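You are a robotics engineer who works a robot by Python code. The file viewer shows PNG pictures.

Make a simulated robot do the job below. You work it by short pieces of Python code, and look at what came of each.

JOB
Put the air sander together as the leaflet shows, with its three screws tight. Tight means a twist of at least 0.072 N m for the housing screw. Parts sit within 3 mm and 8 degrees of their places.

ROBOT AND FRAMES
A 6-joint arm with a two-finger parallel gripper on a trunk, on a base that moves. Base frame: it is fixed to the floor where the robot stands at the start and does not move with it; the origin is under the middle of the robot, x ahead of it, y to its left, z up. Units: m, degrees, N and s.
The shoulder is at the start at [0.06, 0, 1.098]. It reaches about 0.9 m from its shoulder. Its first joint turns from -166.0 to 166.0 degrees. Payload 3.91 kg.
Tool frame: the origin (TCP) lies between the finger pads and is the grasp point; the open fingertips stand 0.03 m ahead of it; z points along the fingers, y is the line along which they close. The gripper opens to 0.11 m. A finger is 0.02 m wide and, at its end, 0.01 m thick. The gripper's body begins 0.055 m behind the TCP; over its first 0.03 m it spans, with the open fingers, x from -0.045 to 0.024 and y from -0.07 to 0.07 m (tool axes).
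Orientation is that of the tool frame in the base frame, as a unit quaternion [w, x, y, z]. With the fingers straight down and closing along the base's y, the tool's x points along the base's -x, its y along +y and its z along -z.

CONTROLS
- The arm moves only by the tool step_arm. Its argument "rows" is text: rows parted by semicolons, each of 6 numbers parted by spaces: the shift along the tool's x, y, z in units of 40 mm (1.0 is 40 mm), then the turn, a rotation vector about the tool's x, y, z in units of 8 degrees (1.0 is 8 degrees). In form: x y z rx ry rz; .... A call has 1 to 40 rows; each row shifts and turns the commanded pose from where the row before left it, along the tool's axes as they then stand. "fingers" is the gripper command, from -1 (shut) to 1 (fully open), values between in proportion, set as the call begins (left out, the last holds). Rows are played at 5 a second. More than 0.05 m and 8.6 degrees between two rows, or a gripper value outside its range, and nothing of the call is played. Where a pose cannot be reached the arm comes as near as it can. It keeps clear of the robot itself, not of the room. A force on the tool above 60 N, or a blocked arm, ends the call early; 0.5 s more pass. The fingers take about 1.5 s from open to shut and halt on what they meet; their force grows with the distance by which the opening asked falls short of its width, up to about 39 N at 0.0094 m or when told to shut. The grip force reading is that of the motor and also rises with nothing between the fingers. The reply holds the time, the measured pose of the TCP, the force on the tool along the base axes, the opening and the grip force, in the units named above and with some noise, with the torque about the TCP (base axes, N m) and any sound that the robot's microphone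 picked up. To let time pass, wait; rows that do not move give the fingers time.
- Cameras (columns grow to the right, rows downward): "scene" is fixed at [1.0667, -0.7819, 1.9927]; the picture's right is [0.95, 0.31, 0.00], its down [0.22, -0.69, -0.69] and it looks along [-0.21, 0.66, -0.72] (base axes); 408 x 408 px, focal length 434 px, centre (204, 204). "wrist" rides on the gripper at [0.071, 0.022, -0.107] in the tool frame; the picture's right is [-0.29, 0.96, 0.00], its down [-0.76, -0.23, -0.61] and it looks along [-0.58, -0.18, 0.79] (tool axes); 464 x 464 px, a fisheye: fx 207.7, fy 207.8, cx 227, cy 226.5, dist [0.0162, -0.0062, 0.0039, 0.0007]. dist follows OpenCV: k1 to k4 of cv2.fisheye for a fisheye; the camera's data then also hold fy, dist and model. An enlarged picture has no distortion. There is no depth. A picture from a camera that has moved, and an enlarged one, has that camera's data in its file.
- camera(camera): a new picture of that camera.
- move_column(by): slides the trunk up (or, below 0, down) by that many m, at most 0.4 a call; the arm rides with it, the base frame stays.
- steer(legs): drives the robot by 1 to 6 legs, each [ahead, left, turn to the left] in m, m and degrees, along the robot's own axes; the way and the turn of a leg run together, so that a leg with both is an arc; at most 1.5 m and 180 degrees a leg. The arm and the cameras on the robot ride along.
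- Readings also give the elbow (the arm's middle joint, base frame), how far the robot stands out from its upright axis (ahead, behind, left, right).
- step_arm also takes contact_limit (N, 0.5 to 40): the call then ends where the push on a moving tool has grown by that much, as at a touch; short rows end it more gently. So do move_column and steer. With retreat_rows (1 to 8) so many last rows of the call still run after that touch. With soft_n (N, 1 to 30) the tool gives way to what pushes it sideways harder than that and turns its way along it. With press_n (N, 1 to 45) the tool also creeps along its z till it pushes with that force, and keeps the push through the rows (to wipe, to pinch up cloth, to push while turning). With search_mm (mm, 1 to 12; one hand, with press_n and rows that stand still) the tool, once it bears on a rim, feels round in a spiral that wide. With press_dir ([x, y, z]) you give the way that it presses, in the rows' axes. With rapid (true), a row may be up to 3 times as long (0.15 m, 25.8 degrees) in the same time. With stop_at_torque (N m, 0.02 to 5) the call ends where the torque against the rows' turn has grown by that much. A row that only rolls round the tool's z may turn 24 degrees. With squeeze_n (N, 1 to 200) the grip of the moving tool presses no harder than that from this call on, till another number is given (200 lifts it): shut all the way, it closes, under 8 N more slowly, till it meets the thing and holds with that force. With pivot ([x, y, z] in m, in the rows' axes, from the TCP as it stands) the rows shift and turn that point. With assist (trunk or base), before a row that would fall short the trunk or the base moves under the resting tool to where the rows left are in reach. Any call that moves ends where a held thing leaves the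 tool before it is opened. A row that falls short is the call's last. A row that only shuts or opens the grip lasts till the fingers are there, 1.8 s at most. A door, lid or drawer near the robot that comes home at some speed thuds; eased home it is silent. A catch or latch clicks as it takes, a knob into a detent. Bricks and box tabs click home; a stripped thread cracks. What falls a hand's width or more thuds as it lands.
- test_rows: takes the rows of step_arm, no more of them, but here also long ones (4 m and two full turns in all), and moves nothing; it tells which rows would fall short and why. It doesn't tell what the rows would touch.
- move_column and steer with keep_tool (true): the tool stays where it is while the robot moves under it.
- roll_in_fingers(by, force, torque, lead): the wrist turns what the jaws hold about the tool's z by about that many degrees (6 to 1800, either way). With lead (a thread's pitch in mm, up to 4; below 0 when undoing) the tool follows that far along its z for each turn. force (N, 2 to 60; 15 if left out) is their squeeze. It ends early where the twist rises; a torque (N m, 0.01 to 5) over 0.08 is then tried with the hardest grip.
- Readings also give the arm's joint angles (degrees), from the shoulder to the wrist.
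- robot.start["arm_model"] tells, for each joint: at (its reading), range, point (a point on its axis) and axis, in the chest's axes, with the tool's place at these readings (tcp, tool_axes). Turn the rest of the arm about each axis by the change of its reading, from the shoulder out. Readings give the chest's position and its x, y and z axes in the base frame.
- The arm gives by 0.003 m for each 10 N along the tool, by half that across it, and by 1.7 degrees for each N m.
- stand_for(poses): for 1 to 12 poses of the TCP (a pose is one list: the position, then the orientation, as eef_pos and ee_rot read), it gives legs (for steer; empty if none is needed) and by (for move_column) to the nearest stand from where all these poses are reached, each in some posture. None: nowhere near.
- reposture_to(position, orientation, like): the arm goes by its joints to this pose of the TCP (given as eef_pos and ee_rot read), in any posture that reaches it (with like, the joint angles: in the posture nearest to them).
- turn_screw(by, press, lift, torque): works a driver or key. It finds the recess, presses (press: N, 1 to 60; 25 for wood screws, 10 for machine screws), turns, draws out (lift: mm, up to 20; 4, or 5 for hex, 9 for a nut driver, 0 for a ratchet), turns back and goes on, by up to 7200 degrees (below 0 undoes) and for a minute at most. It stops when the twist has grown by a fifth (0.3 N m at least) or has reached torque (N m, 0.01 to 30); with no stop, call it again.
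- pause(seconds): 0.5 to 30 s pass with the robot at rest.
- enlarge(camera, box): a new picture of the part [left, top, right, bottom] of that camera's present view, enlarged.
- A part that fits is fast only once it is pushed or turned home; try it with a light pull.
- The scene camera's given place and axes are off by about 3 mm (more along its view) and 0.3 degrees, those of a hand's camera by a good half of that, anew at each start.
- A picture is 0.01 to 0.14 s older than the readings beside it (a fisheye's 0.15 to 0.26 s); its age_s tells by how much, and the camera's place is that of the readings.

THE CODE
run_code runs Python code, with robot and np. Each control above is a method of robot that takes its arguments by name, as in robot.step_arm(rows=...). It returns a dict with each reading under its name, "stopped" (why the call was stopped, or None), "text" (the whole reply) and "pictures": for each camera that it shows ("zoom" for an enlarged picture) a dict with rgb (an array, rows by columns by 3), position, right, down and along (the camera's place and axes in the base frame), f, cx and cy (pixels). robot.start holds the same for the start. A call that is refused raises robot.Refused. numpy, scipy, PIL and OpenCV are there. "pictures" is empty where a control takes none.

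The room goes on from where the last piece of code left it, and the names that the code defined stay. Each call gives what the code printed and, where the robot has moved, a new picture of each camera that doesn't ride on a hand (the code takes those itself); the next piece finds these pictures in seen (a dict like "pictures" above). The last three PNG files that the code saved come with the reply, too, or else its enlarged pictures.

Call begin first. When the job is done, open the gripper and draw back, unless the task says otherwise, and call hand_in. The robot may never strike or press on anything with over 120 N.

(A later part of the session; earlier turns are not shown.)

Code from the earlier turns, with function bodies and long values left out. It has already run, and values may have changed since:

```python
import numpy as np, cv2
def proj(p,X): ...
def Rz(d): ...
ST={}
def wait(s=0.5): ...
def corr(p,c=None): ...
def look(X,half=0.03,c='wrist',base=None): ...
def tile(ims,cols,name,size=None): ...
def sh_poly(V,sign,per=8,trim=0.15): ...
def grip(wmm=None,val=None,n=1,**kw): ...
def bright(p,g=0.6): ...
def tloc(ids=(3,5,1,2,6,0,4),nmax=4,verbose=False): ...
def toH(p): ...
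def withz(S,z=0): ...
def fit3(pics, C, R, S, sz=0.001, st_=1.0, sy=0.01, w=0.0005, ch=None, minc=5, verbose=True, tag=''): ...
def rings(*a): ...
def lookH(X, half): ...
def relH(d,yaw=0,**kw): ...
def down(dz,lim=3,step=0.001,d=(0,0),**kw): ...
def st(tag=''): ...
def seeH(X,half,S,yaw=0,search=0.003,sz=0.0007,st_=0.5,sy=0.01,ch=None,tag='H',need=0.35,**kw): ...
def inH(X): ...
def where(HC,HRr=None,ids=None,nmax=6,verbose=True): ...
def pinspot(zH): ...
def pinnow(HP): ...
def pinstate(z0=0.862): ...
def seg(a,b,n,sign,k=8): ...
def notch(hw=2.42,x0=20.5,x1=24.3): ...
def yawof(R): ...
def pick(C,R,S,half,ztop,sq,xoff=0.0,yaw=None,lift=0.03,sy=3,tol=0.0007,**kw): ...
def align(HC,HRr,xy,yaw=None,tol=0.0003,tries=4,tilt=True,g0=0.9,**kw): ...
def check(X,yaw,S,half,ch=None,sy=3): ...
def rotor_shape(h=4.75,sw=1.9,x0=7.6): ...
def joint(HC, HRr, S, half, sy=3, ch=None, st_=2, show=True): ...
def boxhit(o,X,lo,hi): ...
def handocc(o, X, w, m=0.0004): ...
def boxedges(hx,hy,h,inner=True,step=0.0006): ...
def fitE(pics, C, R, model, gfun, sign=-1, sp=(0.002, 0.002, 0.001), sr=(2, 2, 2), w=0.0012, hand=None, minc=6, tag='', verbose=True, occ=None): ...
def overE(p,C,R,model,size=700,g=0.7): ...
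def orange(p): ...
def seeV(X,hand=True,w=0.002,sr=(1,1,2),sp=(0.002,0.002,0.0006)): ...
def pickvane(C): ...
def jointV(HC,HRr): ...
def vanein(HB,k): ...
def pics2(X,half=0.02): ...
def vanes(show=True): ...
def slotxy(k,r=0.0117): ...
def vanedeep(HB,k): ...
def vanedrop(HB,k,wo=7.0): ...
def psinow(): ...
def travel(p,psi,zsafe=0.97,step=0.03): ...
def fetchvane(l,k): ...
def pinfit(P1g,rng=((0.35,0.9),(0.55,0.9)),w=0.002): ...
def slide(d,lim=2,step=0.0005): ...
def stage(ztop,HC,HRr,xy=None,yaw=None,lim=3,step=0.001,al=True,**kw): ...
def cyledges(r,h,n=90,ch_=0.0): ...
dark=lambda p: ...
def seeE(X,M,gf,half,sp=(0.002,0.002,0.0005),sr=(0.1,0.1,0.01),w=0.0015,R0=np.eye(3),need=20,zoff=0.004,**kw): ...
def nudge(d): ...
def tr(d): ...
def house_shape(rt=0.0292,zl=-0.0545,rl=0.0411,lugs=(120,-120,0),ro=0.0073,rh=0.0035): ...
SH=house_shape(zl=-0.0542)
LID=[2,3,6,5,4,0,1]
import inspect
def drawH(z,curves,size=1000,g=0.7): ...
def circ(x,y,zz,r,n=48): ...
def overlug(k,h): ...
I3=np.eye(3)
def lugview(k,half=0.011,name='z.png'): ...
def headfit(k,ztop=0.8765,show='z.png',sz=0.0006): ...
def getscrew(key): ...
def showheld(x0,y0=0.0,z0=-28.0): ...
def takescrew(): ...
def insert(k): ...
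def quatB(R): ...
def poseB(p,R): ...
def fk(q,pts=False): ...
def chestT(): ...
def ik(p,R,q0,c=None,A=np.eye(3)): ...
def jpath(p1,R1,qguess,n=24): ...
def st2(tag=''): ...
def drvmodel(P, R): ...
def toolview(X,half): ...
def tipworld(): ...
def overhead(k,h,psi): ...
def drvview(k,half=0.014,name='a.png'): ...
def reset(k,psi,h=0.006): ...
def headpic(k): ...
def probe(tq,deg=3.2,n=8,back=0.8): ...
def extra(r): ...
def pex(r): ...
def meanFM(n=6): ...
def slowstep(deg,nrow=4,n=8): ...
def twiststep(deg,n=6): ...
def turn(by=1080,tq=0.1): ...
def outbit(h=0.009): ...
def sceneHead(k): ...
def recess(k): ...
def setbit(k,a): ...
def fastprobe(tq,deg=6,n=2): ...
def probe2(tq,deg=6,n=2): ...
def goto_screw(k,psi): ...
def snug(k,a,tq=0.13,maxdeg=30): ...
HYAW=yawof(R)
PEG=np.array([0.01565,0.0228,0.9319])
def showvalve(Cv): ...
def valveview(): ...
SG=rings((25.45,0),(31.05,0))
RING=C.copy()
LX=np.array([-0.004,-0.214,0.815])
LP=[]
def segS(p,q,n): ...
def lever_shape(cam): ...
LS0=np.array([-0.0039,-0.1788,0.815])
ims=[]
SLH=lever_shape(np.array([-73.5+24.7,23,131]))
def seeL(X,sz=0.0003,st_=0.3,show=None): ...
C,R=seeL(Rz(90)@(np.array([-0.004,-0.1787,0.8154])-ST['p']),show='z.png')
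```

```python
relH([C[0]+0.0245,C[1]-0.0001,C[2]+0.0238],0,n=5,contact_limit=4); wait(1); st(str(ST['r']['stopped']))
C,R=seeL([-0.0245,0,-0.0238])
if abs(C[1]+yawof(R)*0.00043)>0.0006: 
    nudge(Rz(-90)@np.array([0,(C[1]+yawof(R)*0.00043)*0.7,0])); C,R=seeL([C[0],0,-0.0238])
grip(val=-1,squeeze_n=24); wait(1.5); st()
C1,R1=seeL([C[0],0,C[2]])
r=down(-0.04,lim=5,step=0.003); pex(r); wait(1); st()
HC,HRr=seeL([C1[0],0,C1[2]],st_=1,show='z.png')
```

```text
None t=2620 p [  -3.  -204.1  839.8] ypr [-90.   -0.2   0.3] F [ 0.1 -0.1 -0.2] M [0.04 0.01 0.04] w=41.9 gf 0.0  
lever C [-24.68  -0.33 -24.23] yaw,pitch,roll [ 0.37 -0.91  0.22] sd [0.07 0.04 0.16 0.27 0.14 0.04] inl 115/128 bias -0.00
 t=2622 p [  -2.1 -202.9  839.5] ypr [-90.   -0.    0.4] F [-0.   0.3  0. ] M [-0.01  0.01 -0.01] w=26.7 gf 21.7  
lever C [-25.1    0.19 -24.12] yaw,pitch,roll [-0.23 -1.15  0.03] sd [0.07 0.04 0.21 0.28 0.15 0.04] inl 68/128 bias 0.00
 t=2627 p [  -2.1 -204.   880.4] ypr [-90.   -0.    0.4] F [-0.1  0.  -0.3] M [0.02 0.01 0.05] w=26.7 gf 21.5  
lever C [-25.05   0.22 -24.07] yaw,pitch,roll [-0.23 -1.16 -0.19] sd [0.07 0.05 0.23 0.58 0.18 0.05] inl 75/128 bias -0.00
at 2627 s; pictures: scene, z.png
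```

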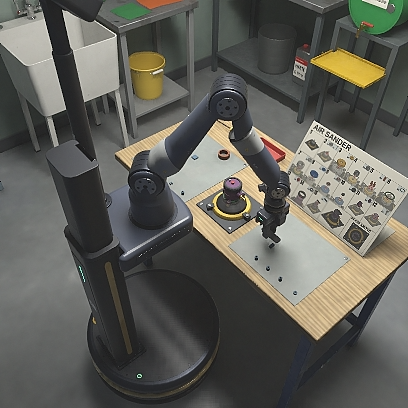

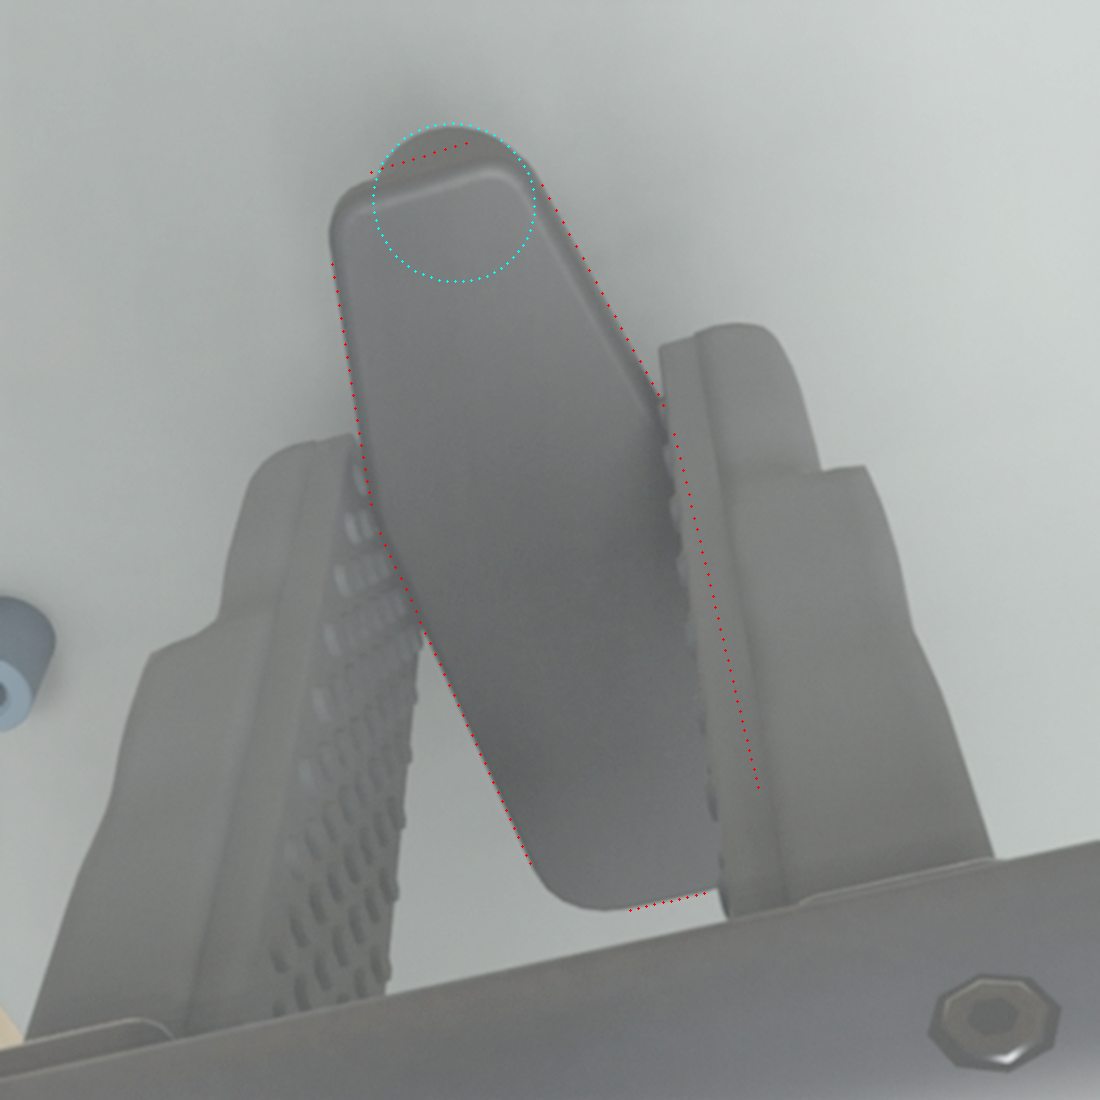

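```python
SOCK=np.array([-0.02465,0.00022,-0.0381]); HRl=Rz(-0.23)
travel(PEG+[0,0,0.03]-Rz(-90)@SOCK,-89.6,zsafe=1.005); wait(1); st()
X,Rw=align(SOCK,HRl,PEG[:2],yaw=HYAW-180,tilt=False,tol=0.0005)
def leverview(name='a.png'):
    X,Rw=where(SOCK,HRl,verbose=False); c=X*1000; pg=PEG*1000
    z=corr(look((X+PEG)/2+[0,0.003,0],0.014,base=ST['b']),ST['c']); s=look(X+[0,-0.01,0],0.04,'scene')
    cv=[(circ(*c,7.0,72),'cyan'),(circ(pg[0],pg[1],pg[2]-1,3.4),'red'),(circ(pg[0],pg[1],923.9,3.4),'red'),(circ(c[0],c[1],c[2],3.75),'yellow')]
    tile([drawH(z,cv,size=950,g=0.5),drawH(s,cv,size=1500,g=0.5).crop((275,275,1225,1225))],2,name,950); print('socket',np.round(c,2),'yaw %.2f'%yawof(Rw))
leverview()
```

```text
t=2633 p [ 16.9  -2.  997.5] ypr [-89.4   0.   -0. ] F [-0.  -0.2 -0.4] M [0.01 0.02 0.01] w=26.7 gf 21.3  
  part [ 15.82  23.01 960.69] ypr [-89.67  -0.01  -0.01] err [-0.17 -0.21]
socket [ 15.82  23.01 960.69] yaw -89.67
at 2633 s; pictures: scene, a.png
```

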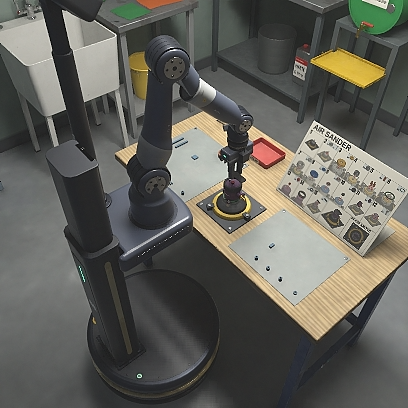

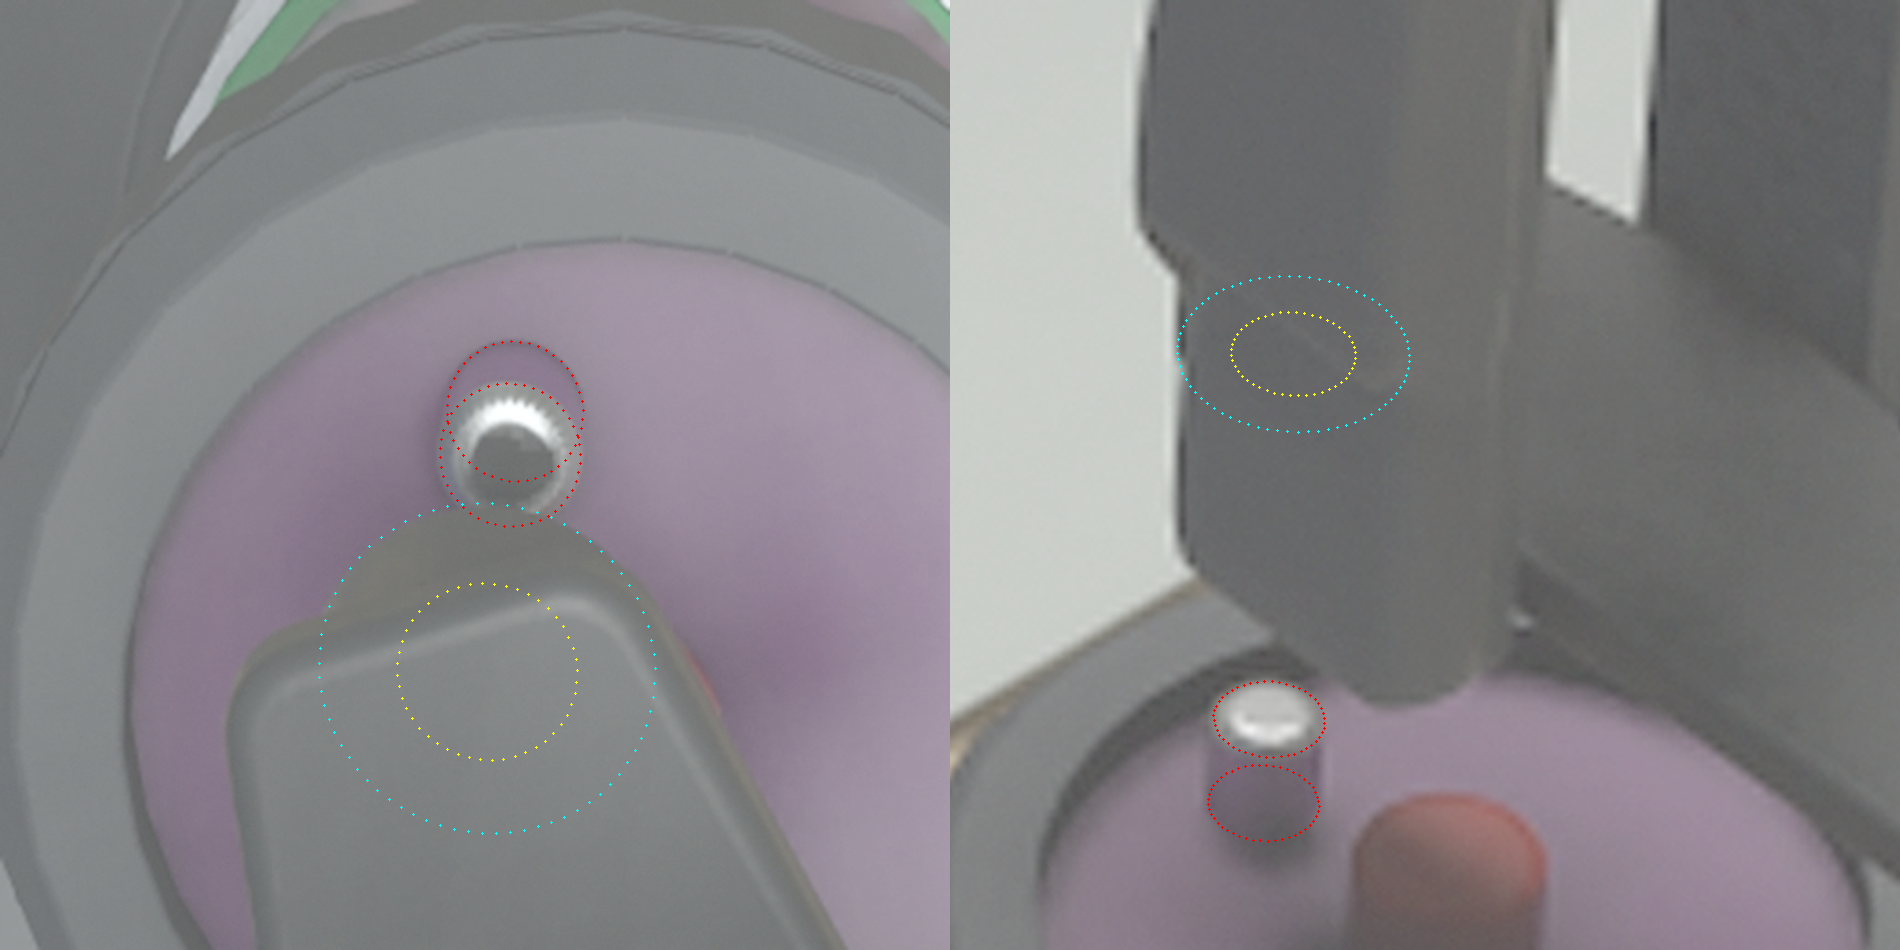

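```python
SOCK=SOCK+[0.00013,0.00008,0]
ok=stage(PEG[2]+0.0025,SOCK,HRl,xy=PEG[:2],lim=2.5,step=0.002,al=False)
X,Rw=align(SOCK,HRl,PEG[:2],tilt=False,tol=0.00022,g0=0.6,tries=6)
ok=stage(0.9228,SOCK,HRl,lim=2,step=0.0005,al=False); pex(ST['r'])
leverview()
C_,R_=seeL([-0.02505,0,-0.02407],st_=2)
```

```text
t=2637 p [ 17.8  -1.7 971.8] ypr [-89.4   0.   -0. ] F [ 0.5  0.  -0.6] M [-0.   -0.05 -0.02] w=26.7 gf 21.1  
  now [ 16.76  22.37 933.72] [-89.67   0.06  -0.05]
  part [ 16.76  22.37 933.72] ypr [-89.67   0.06  -0.05] err [-1.11  0.43]
  part [ 16.15  22.61 933.68] ypr [-89.67   0.05  -0.05] err [-0.5   0.19]
  part [ 15.36  22.95 934.14] ypr [-89.67  -0.03  -0.01] err [ 0.29 -0.15]
  part [ 16.28  22.1  933.53] ypr [-89.67  -0.01  -0.01] err [-0.63  0.7 ]
  part [ 16.01  22.98 933.52] ypr [-89.67   0.05  -0.04] err [-0.36 -0.18]
  part [ 16.16  22.87 933.54] ypr [-89.67   0.05  -0.04] err [-0.51 -0.07]
 t=2649 p [ 15.   -1.8 960.8] ypr [-89.4   0.   -0. ] F [-0.3  0.2 -0.3] M [-0.02 -0.   -0.01] w=26.7 gf 21.8  
  now [ 15.53  22.76 923.16] [-89.67   0.04  -0.02]
socket [ 15.53  22.76 923.16] yaw -89.67
lever C [-25.35   0.17 -24.16] yaw,pitch,roll [-0.09 -1.52 -0.08] sd [0.07 0.06 0.23 0.68 0.15 0.05] inl 63/128 bias -0.00
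at 2649 s; pictures: scene, a.png
```

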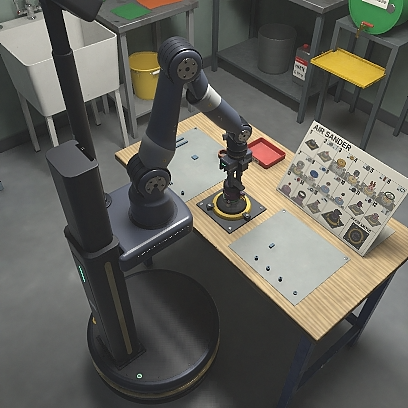

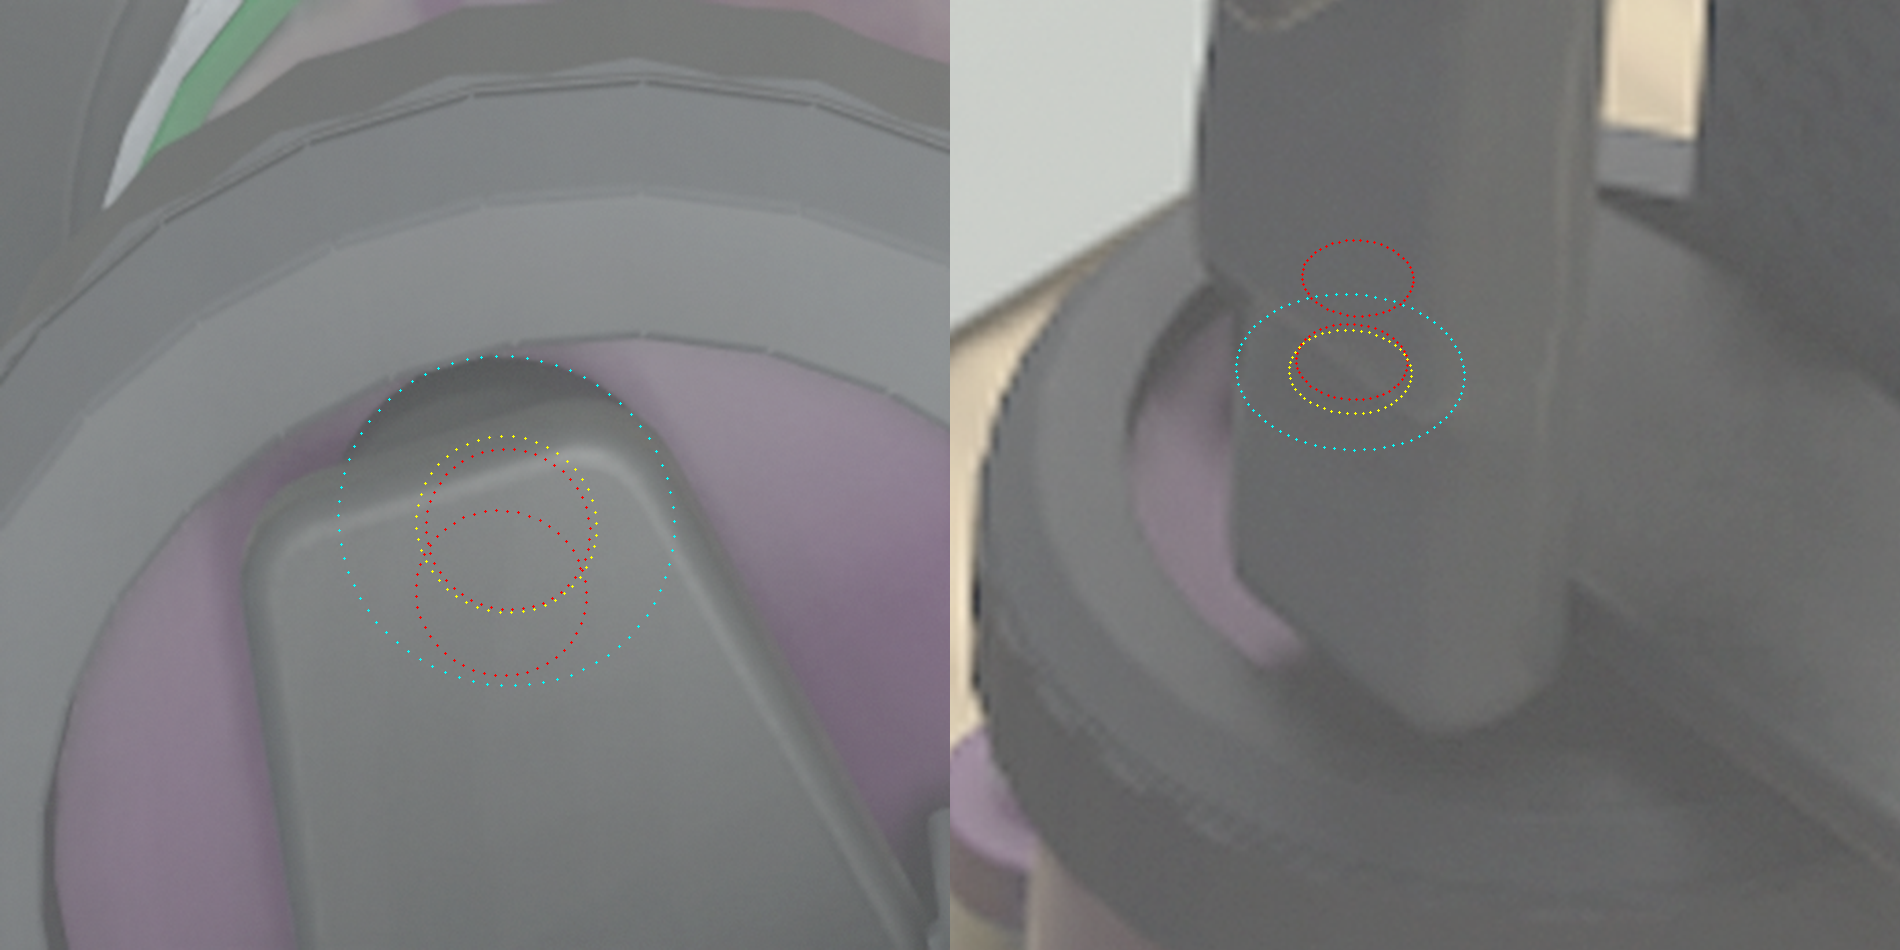

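```python
r=down(0.0025,lim=2.5,step=0.0003); pex(r); wait(); st()
X,Rw=where(SOCK,HRl,verbose=False); print(X*1000, ST['tp']*1000)
C_,R_=seeL([-0.02505,0,-0.02407],st_=2,show='z.png')
```

```text
>> heard: snap | stopped in row 3: the force on the tool changed by as much as was asked; the commanded pose now lies on the row's line, as far along as the tool got
 t=2651 p [ 15.2  -1.6 960.8] ypr [-89.4   0.    0.1] F [1.  1.8 1.1] M [ 0.04 -0.03 -0.01] w=26.7 gf 21.2  
[ 15.7355  22.9755 923.2465] [ 15.6588  -1.625  961.2957]
lever C [-26.62   0.45 -24.2 ] yaw,pitch,roll [-0.08 -2.54 -0.97] sd [0.08 0.07 0.27 0.78 0.17 0.05] inl 60/128 bias -0.00
at 2651 s; pictures: scene, z.png
```

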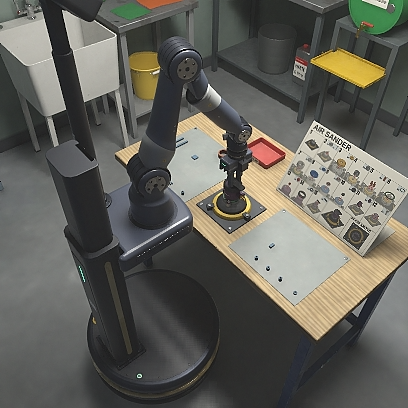

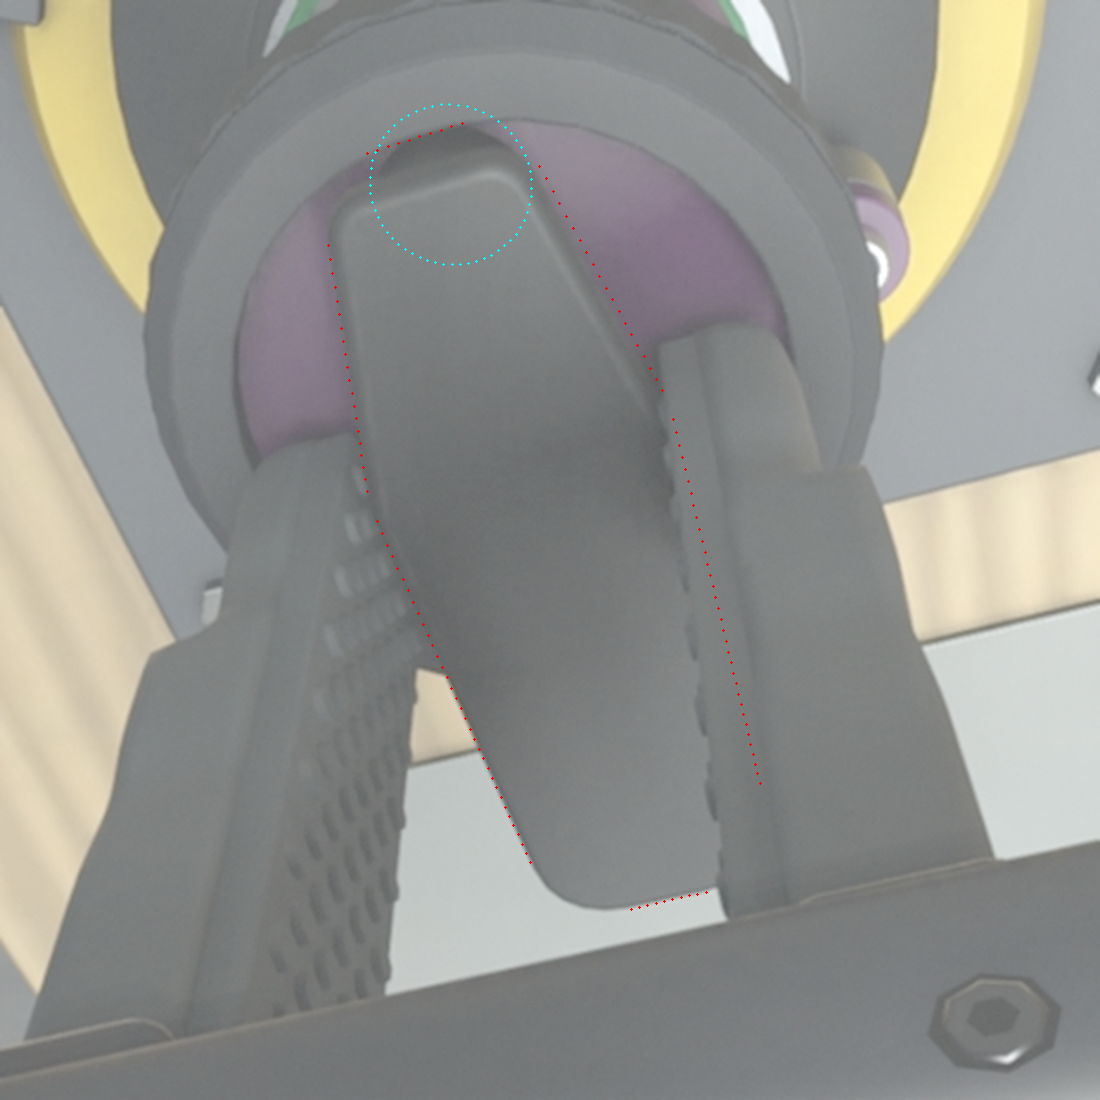

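```python
z0=ST['tp'][2]
r=down(-0.002,lim=3,step=0.0003); pex(r); wait(); st()
tloc(LID,6); print('rose',(ST['tp'][2]-z0)*1000)
r=grip(42); pex(r); wait(1.5); st()
r=down(-0.04,lim=4,step=0.004); pex(r); r=grip(100); pex(r); wait(1.5); st()
tloc(LID,6,True)
X=np.r_[PEG[:2],0.9375]
z=corr(look(X+[0,-0.03,0],0.046,base=ST['b']),ST['c']); s=look(X+[0,-0.025,-0.02],0.06,'scene')
S=lever_shape(Rz(90)@(z['position']-X)*1000)
C,R=fit3([z],X,Rz(HYAW-180),S,sz=0.0008,st_=1.5,sy=2,w=0.0007,minc=4,tag='lever')
tile([drawH(z,[(C+np.c_[S[:,:2],S[:,5]]@R.T,'red')],size=950,g=0.6),bright(s,0.6)['rgb']],2,'a.png',950)
```

```text
>> stopped in row 3: the force on the tool changed by as much as was asked; the commanded pose now lies on the row's line, as far along as the tool got
 t=2653 p [ 15.2  -1.6 960.8] ypr [-89.4   0.    0.1] F [1.  2.2 0.9] M [0.09 0.01 0.  ] w=26.7 gf 21.7  
rose 0.005801819796702468
 t=2655 p [ 15.   -2.  960.5] ypr [-90.    0.    0.1] F [-0.2 -0.2  0. ] M [-0.   -0.04  0.  ] w=41.7 gf 0.1  
 t=2660 p [  15.3   -2.1 1001.7] ypr [-89.8   0.   -0. ] F [ 0.1  0.1 -0. ] M [-0.01 -0.03 -0.02] w=99.9 gf 0.0  
locate [2, 3, 6, 4, 0] res mrad [0.07 0.06 0.05 0.03 0.06] tcp [  15.53   -1.35 1001.24] ypr [-89.73  -0.01   0.01]
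lever C [ 15.68  23.7  939.7 ] yaw,pitch,roll [-89.93  -1.01   0.77] sd [0.05 0.06 0.23 0.16 0.72 0.05] inl 118/128 bias 0.00
at 2660 s; pictures: scene, a.png
```

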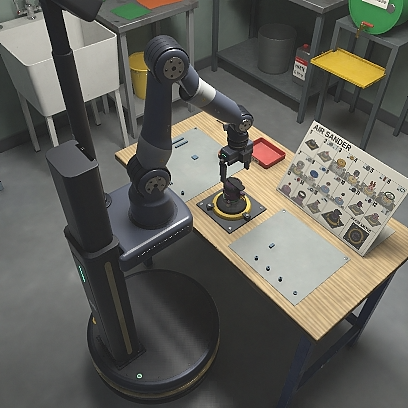

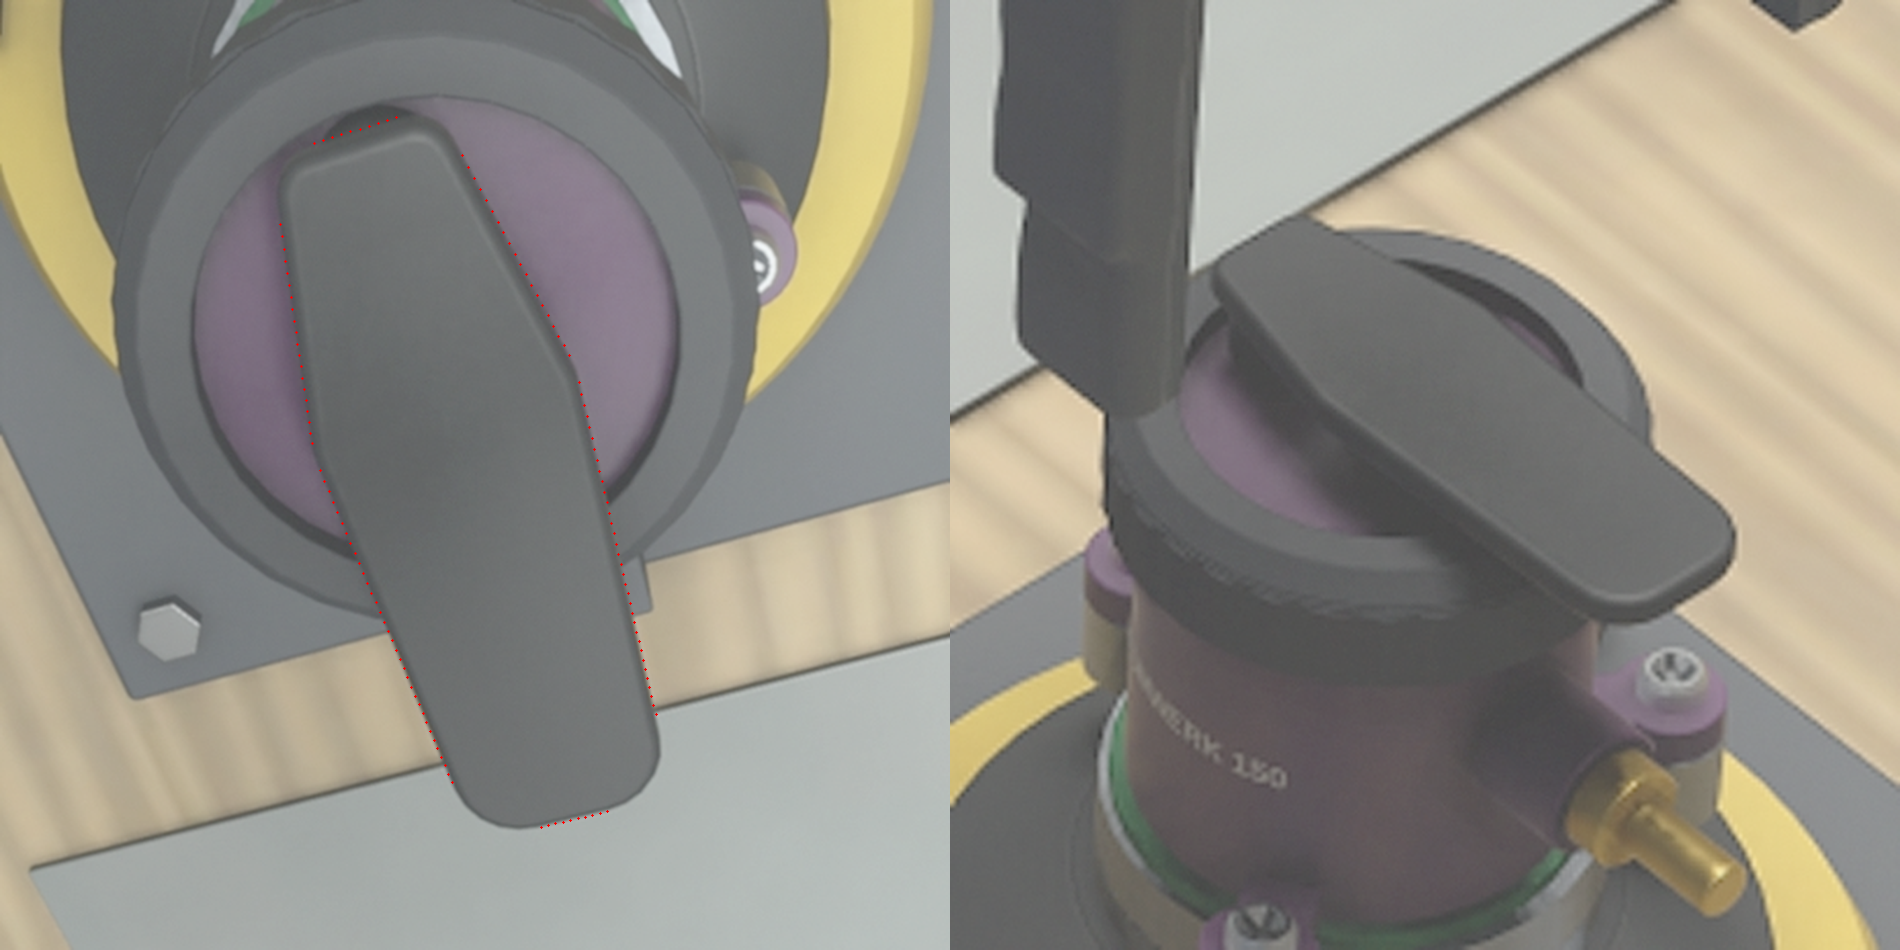

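```python
LV1=(z,s)
grip(88); wait(1)
Xr,Rw=align(np.array([0,0.0001,-0.016]),I3,RING[:2],tilt=False,tol=0.0006)
r=down(ST['tp'][2]-0.944,lim=3,step=0.003); pex(r); wait(1); st()
Xr,Rw=align(np.array([0,0.0001,-0.016]),I3,RING[:2],tilt=False,tol=0.0005,g0=0.7)
r=grip(val=-1,squeeze_n=16); pex(r); wait(1.5); st()
tloc(LID,6); z0=ST['tp'][2]
r=down(-0.0015,lim=3,step=0.0003); pex(r); wait(); st()
tloc(LID,6); print('rose',(ST['tp'][2]-z0)*1000)
z,s=pics2(RING-[0,0,0.004],0.04)
```

```text
part [ 15.7   -1.55 984.76] ypr [-89.72   0.02  -0.03] err [0.04 7.38]
  part [ 15.91   4.89 985.95] ypr [-89.72   0.05   0.  ] err [-0.17  0.94]
  part [ 15.26   5.39 985.47] ypr [-89.72   0.07   0.01] err [0.47 0.44]
  part [ 15.26   5.24 984.95] ypr [-89.73   0.07   0.01] err [0.48 0.59]
 t=2671 p [ 16.8   6.  944.4] ypr [-89.8   0.1  -0. ] F [-0.1  0.   0. ] M [ 0.02 -0.02  0.03] w=87.9 gf 0.0  
  part [ 15.92   5.49 927.63] ypr [-89.71   0.06  -0.04] err [-0.18  0.34]
 t=2674 p [ 16.5   6.4 944.8] ypr [-89.7   0.2  -0.3] F [1.  2.  1.1] M [-0.03  0.01  0.03] w=67.2 gf 14.5  
  >> stopped in row 7: the force on the tool changed by as much as was asked; the commanded pose now lies on the row's line, as far along as the tool got
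 t=2676 p [ 16.6   6.4 944.8] ypr [-89.7   0.2  -0.3] F [-1.4 -0.9  0.7] M [-0.01  0.   -0.02] w=67.2 gf 15.2  
rose 0.0032453603191484603
at 2676 s; pictures: scene, a.png
```

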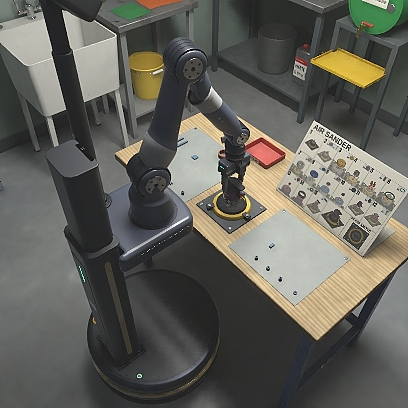

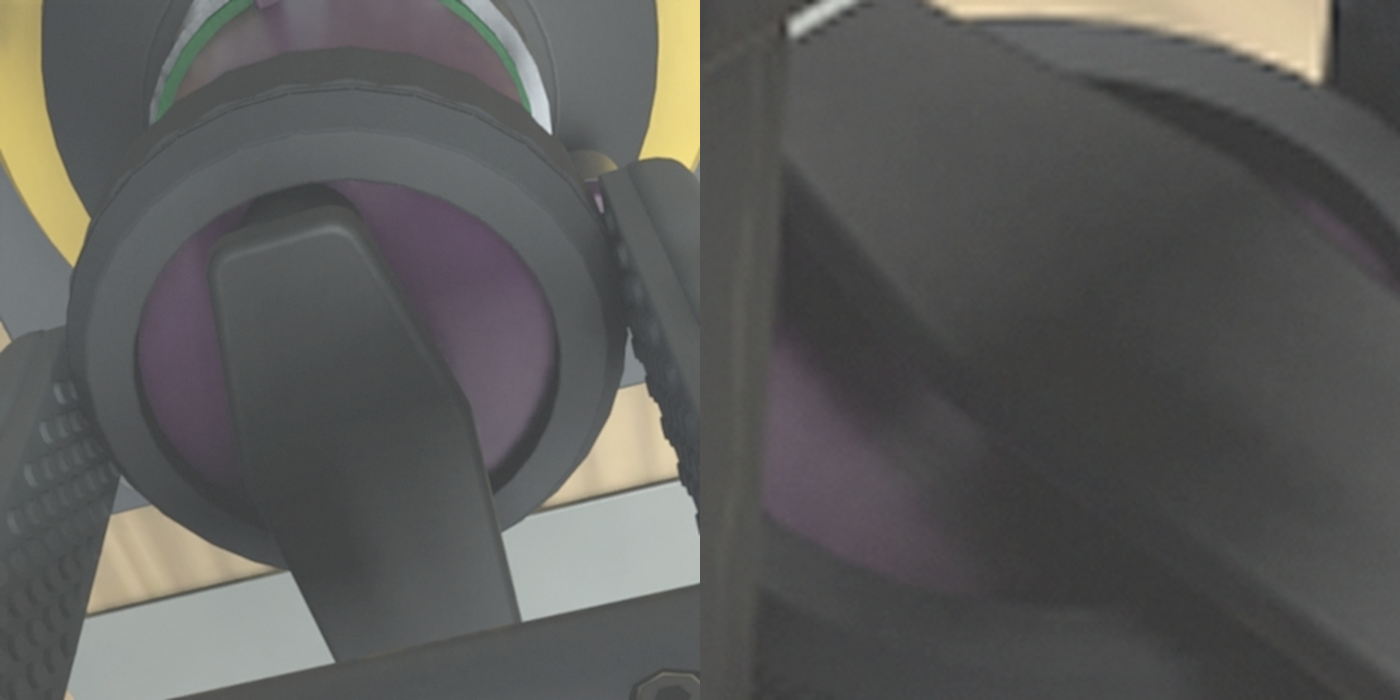

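```python
r=grip(100); pex(r); wait(1.5); st()
r=down(-0.065,lim=4,step=0.005); pex(r); wait(); st()
FV=[]
for p,psi in (([-0.075,0.0,0.985],0),([0.105,0.0,0.985],-178)):
    if psi<0: travel([0.016,0.0,1.01],-90,zsafe=1.01)
    travel(p,psi,zsafe=1.01); wait(1); tloc(LID,6,True)
    FV.append(corr(look(np.array([0.0157,-0.008,0.915]),0.055,base=ST['b']),ST['c']))
X=np.r_[PEG[:2],0.938]; res=[]
S=np.vstack([segS((72.1,-4),(72.1,4),10)]+[segS(p,q,n) for sg in (1,-1) for p,q,n in [((-2.5,sg*8.85),(19,sg*13.45),20),((22,sg*13.68),(63,sg*12.15),34)]]); S=np.c_[S,np.full(len(S),-0.0006)]
C,R=fit3(FV+[LV1[0]],X,Rz(HYAW-180),S,sz=0.002,st_=2,sy=2,w=0.0007,minc=4,tag='lever')
tile([drawH(p,[(C+np.c_[S[:,:2],S[:,5]]@R.T,'red')],size=950,g=0.55) for p in FV],2,'a.png',950)
```

```text
t=2679 p [ 17.8   6.  944. ] ypr [-89.7   0.2  -0.3] F [-0.  -0.1 -0.1] M [0.03 0.02 0.07] w=100.1 gf 0.1  
 t=2682 p [  16.     6.2 1010.7] ypr [-89.7   0.2  -0.3] F [-0.2  0.1  0.3] M [ 0.03 -0.01 -0.03] w=100.1 gf 0.1  
locate [2, 3, 6, 5, 0, 1] res mrad [0.03 0.03 0.03 0.05 0.1  0.07] tcp [-76.31   1.05 985.01] ypr [-0.1   0.33 -0.01]
locate [3, 4, 0, 1] res mrad [0.14 0.05 0.06 0.17] tcp [105.39  -0.82 985.31] ypr [-178.51   -0.03   -0.27]
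lever C [ 15.95  24.58 938.83] yaw,pitch,roll [-89.73   8.54  -0.46] sd [0.03 0.06 0.13 0.15 0.32 0.04] inl 123/354 bias 0.00
at 2698 s; pictures: scene, a.png
```

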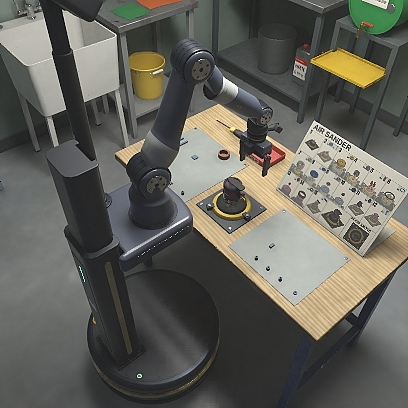

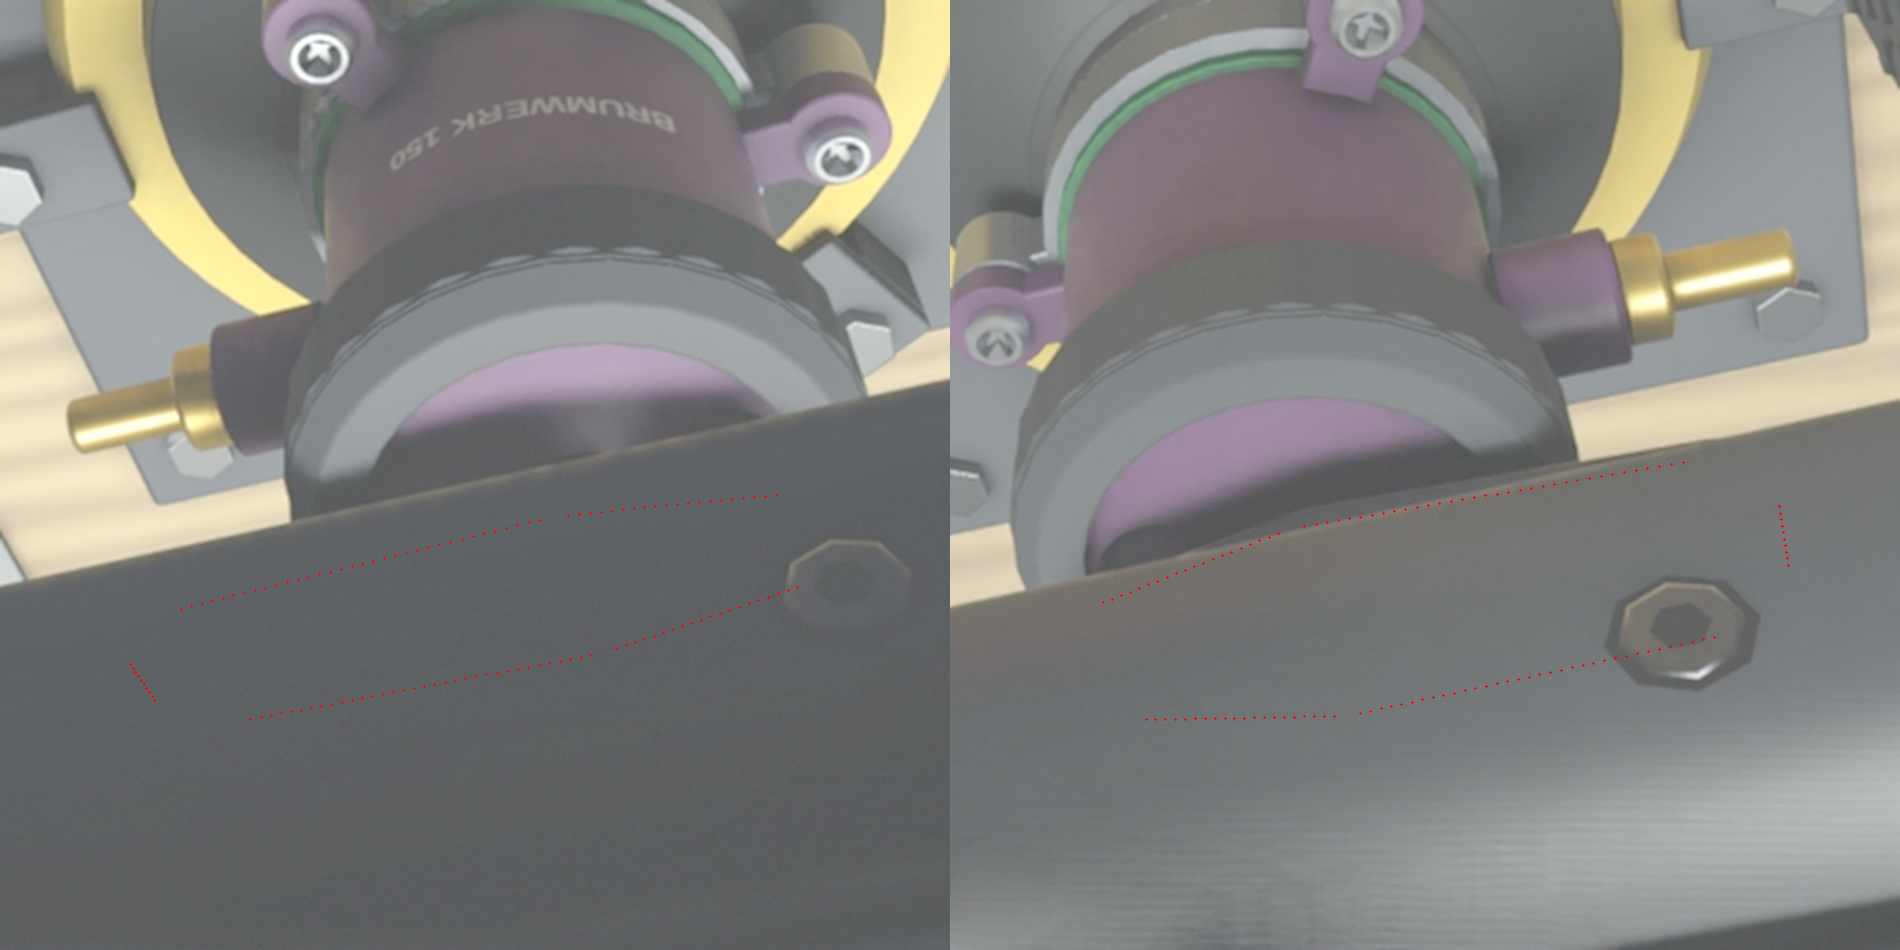

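```python
FV=[]
for p,psi in (([0.045,-0.01,1.0],-178),([-0.012,-0.01,1.0],0)):
    if psi==0: travel([0.016,0.0,1.01],-90,zsafe=1.01)
    travel(p,psi,zsafe=1.005); wait(1); tloc(LID,6,True)
    FV.append(corr(look(np.array([0.0157,-0.008,0.93]),0.05,base=ST['b']),ST['c']))
# far edges only: these are clean outlines in each view
out=[]
for p in FV:
    d=Rz(90)@(p['position']-X); far=((d[:2]-S[:,:2])*S[:,2:4]).sum(1)<0; out.append(far.sum())
C,R=fit3(FV+[LV1[0]],np.r_[PEG[:2],0.938],Rz(HYAW-180),S,sz=0.002,st_=2,sy=2,w=0.0006,minc=4,tag='lever')
tile([drawH(p,[(C+np.c_[S[:,:2],S[:,5]]@R.T,'red')],size=950,g=0.55) for p in FV],2,'a.png',950)
```

```text
locate [2, 3, 5, 4, 0, 1] res mrad [0.02 0.03 0.02 0.03 0.05 0.04] tcp [ 43.29  -8.25 998.59] ypr [-177.98    0.13   -0.26]
locate [2, 3, 6, 5] res mrad [0.01 0.08 0.03 0.06] tcp [-12.35  -9.88 999.49] ypr [-0.39  0.45  0.01]
lever C [ 16.22  23.26 937.87] yaw,pitch,roll [-90.3    3.34  -0.4 ] sd [0.02 0.03 0.04 0.06 0.08 0.03] inl 192/354 bias 0.00
at 2712 s; pictures: scene, a.png
```

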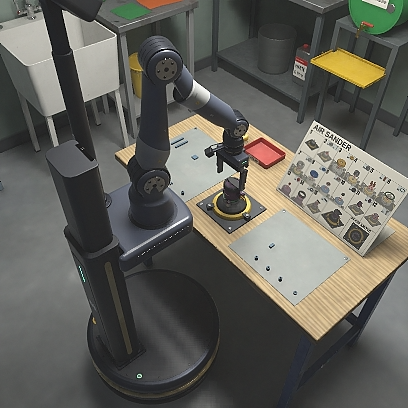

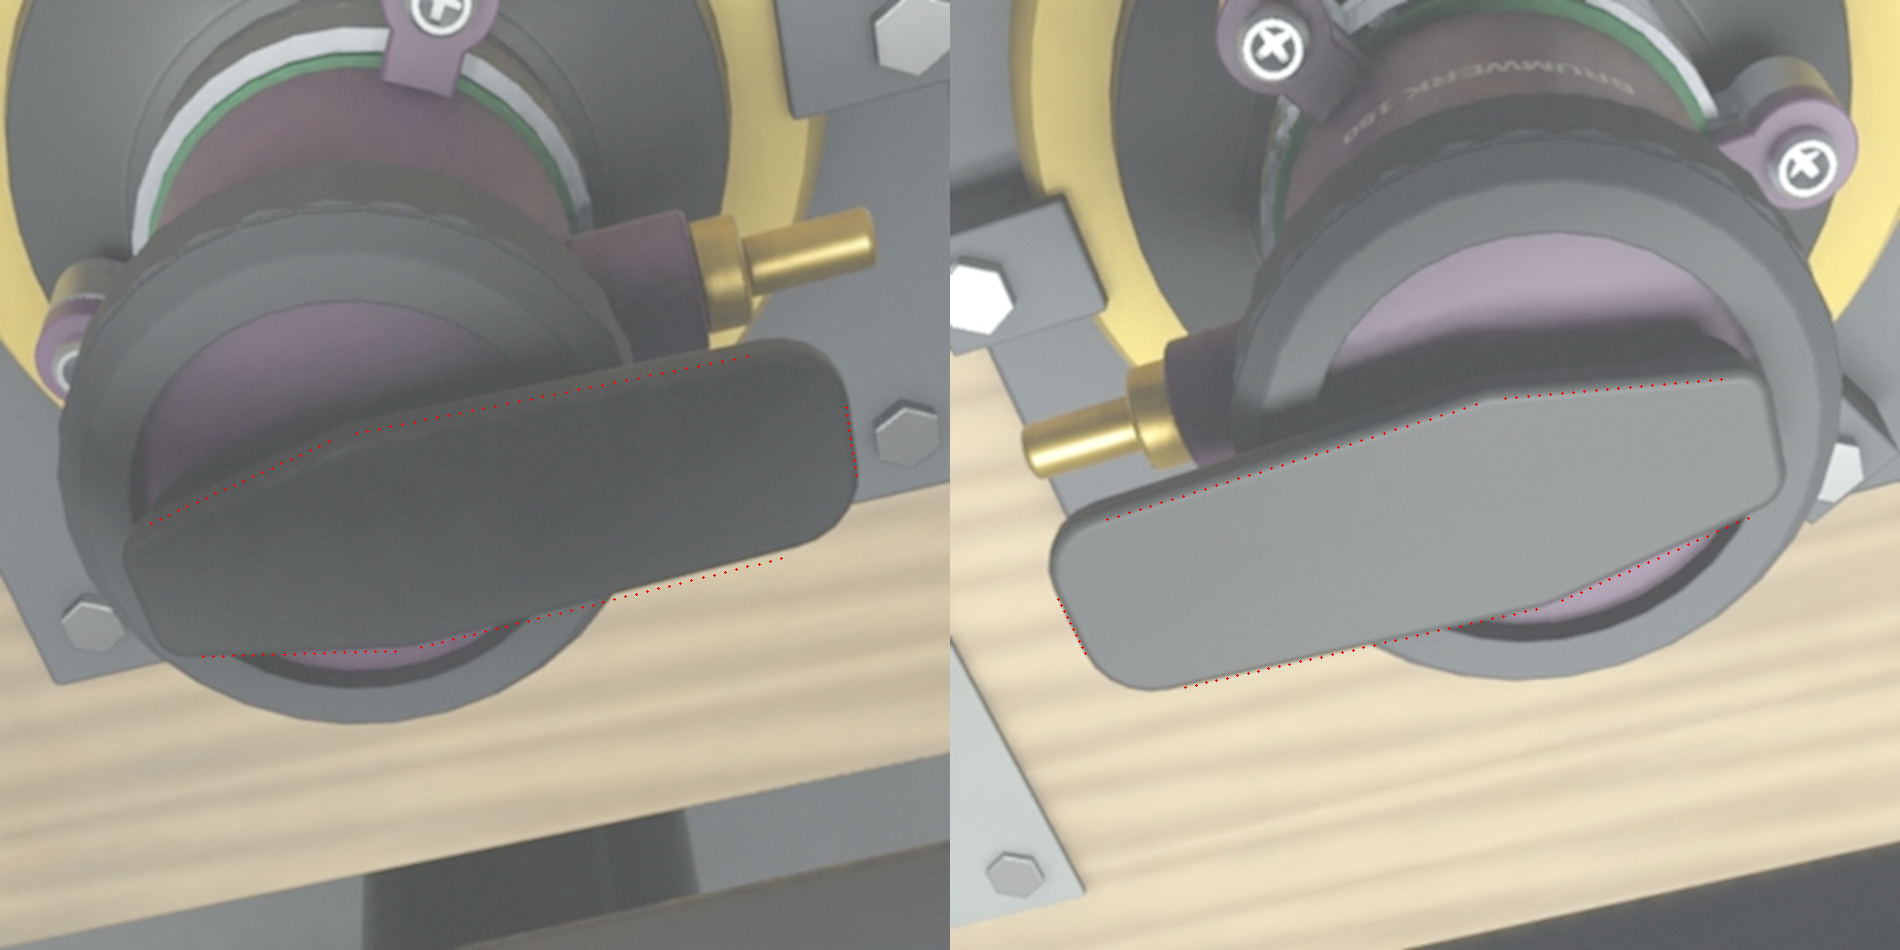

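```python
Cn=np.r_[PEG[:2]+[0,0.00025],0.9378]; Rn=Rz(HYAW-180)
r=down(-0.09,lim=4,step=0.006); wait(1)
s=look(np.array([0.0157,-0.008,0.93]),0.05,'scene')
ims=[]
for p in FV+[s]:
    Sx=lever_shape(Rn.T@(p['position']-Cn)*1000)
    if p is not s:
        C,R=fit3([p],Cn,Rn,Sx,sz=0.0002,st_=0.1,sy=2,w=0.0006,minc=4,tag='level fit')
    ims.append(drawH(p,[(Cn+np.c_[Sx[:,:2],Sx[:,5]]@Rn.T,'red')],size=900,g=0.55))
tile(ims[:2],2,'a.png',900); ims[2].save('b.png')
```

```text
level fit C [ 15.65  22.82 937.98] yaw,pitch,roll [-89.82  -0.06   0.04] sd [0.06 0.03 0.09 0.1  0.08 0.07] inl 117/128 bias -0.00
level fit C [ 15.68  23.13 937.84] yaw,pitch,roll [-89.93   0.11  -0.02] sd [0.07 0.03 0.11 0.09 0.09 0.07] inl 102/128 bias -0.00
at 2717 s; pictures: scene, a.png, b.png
```

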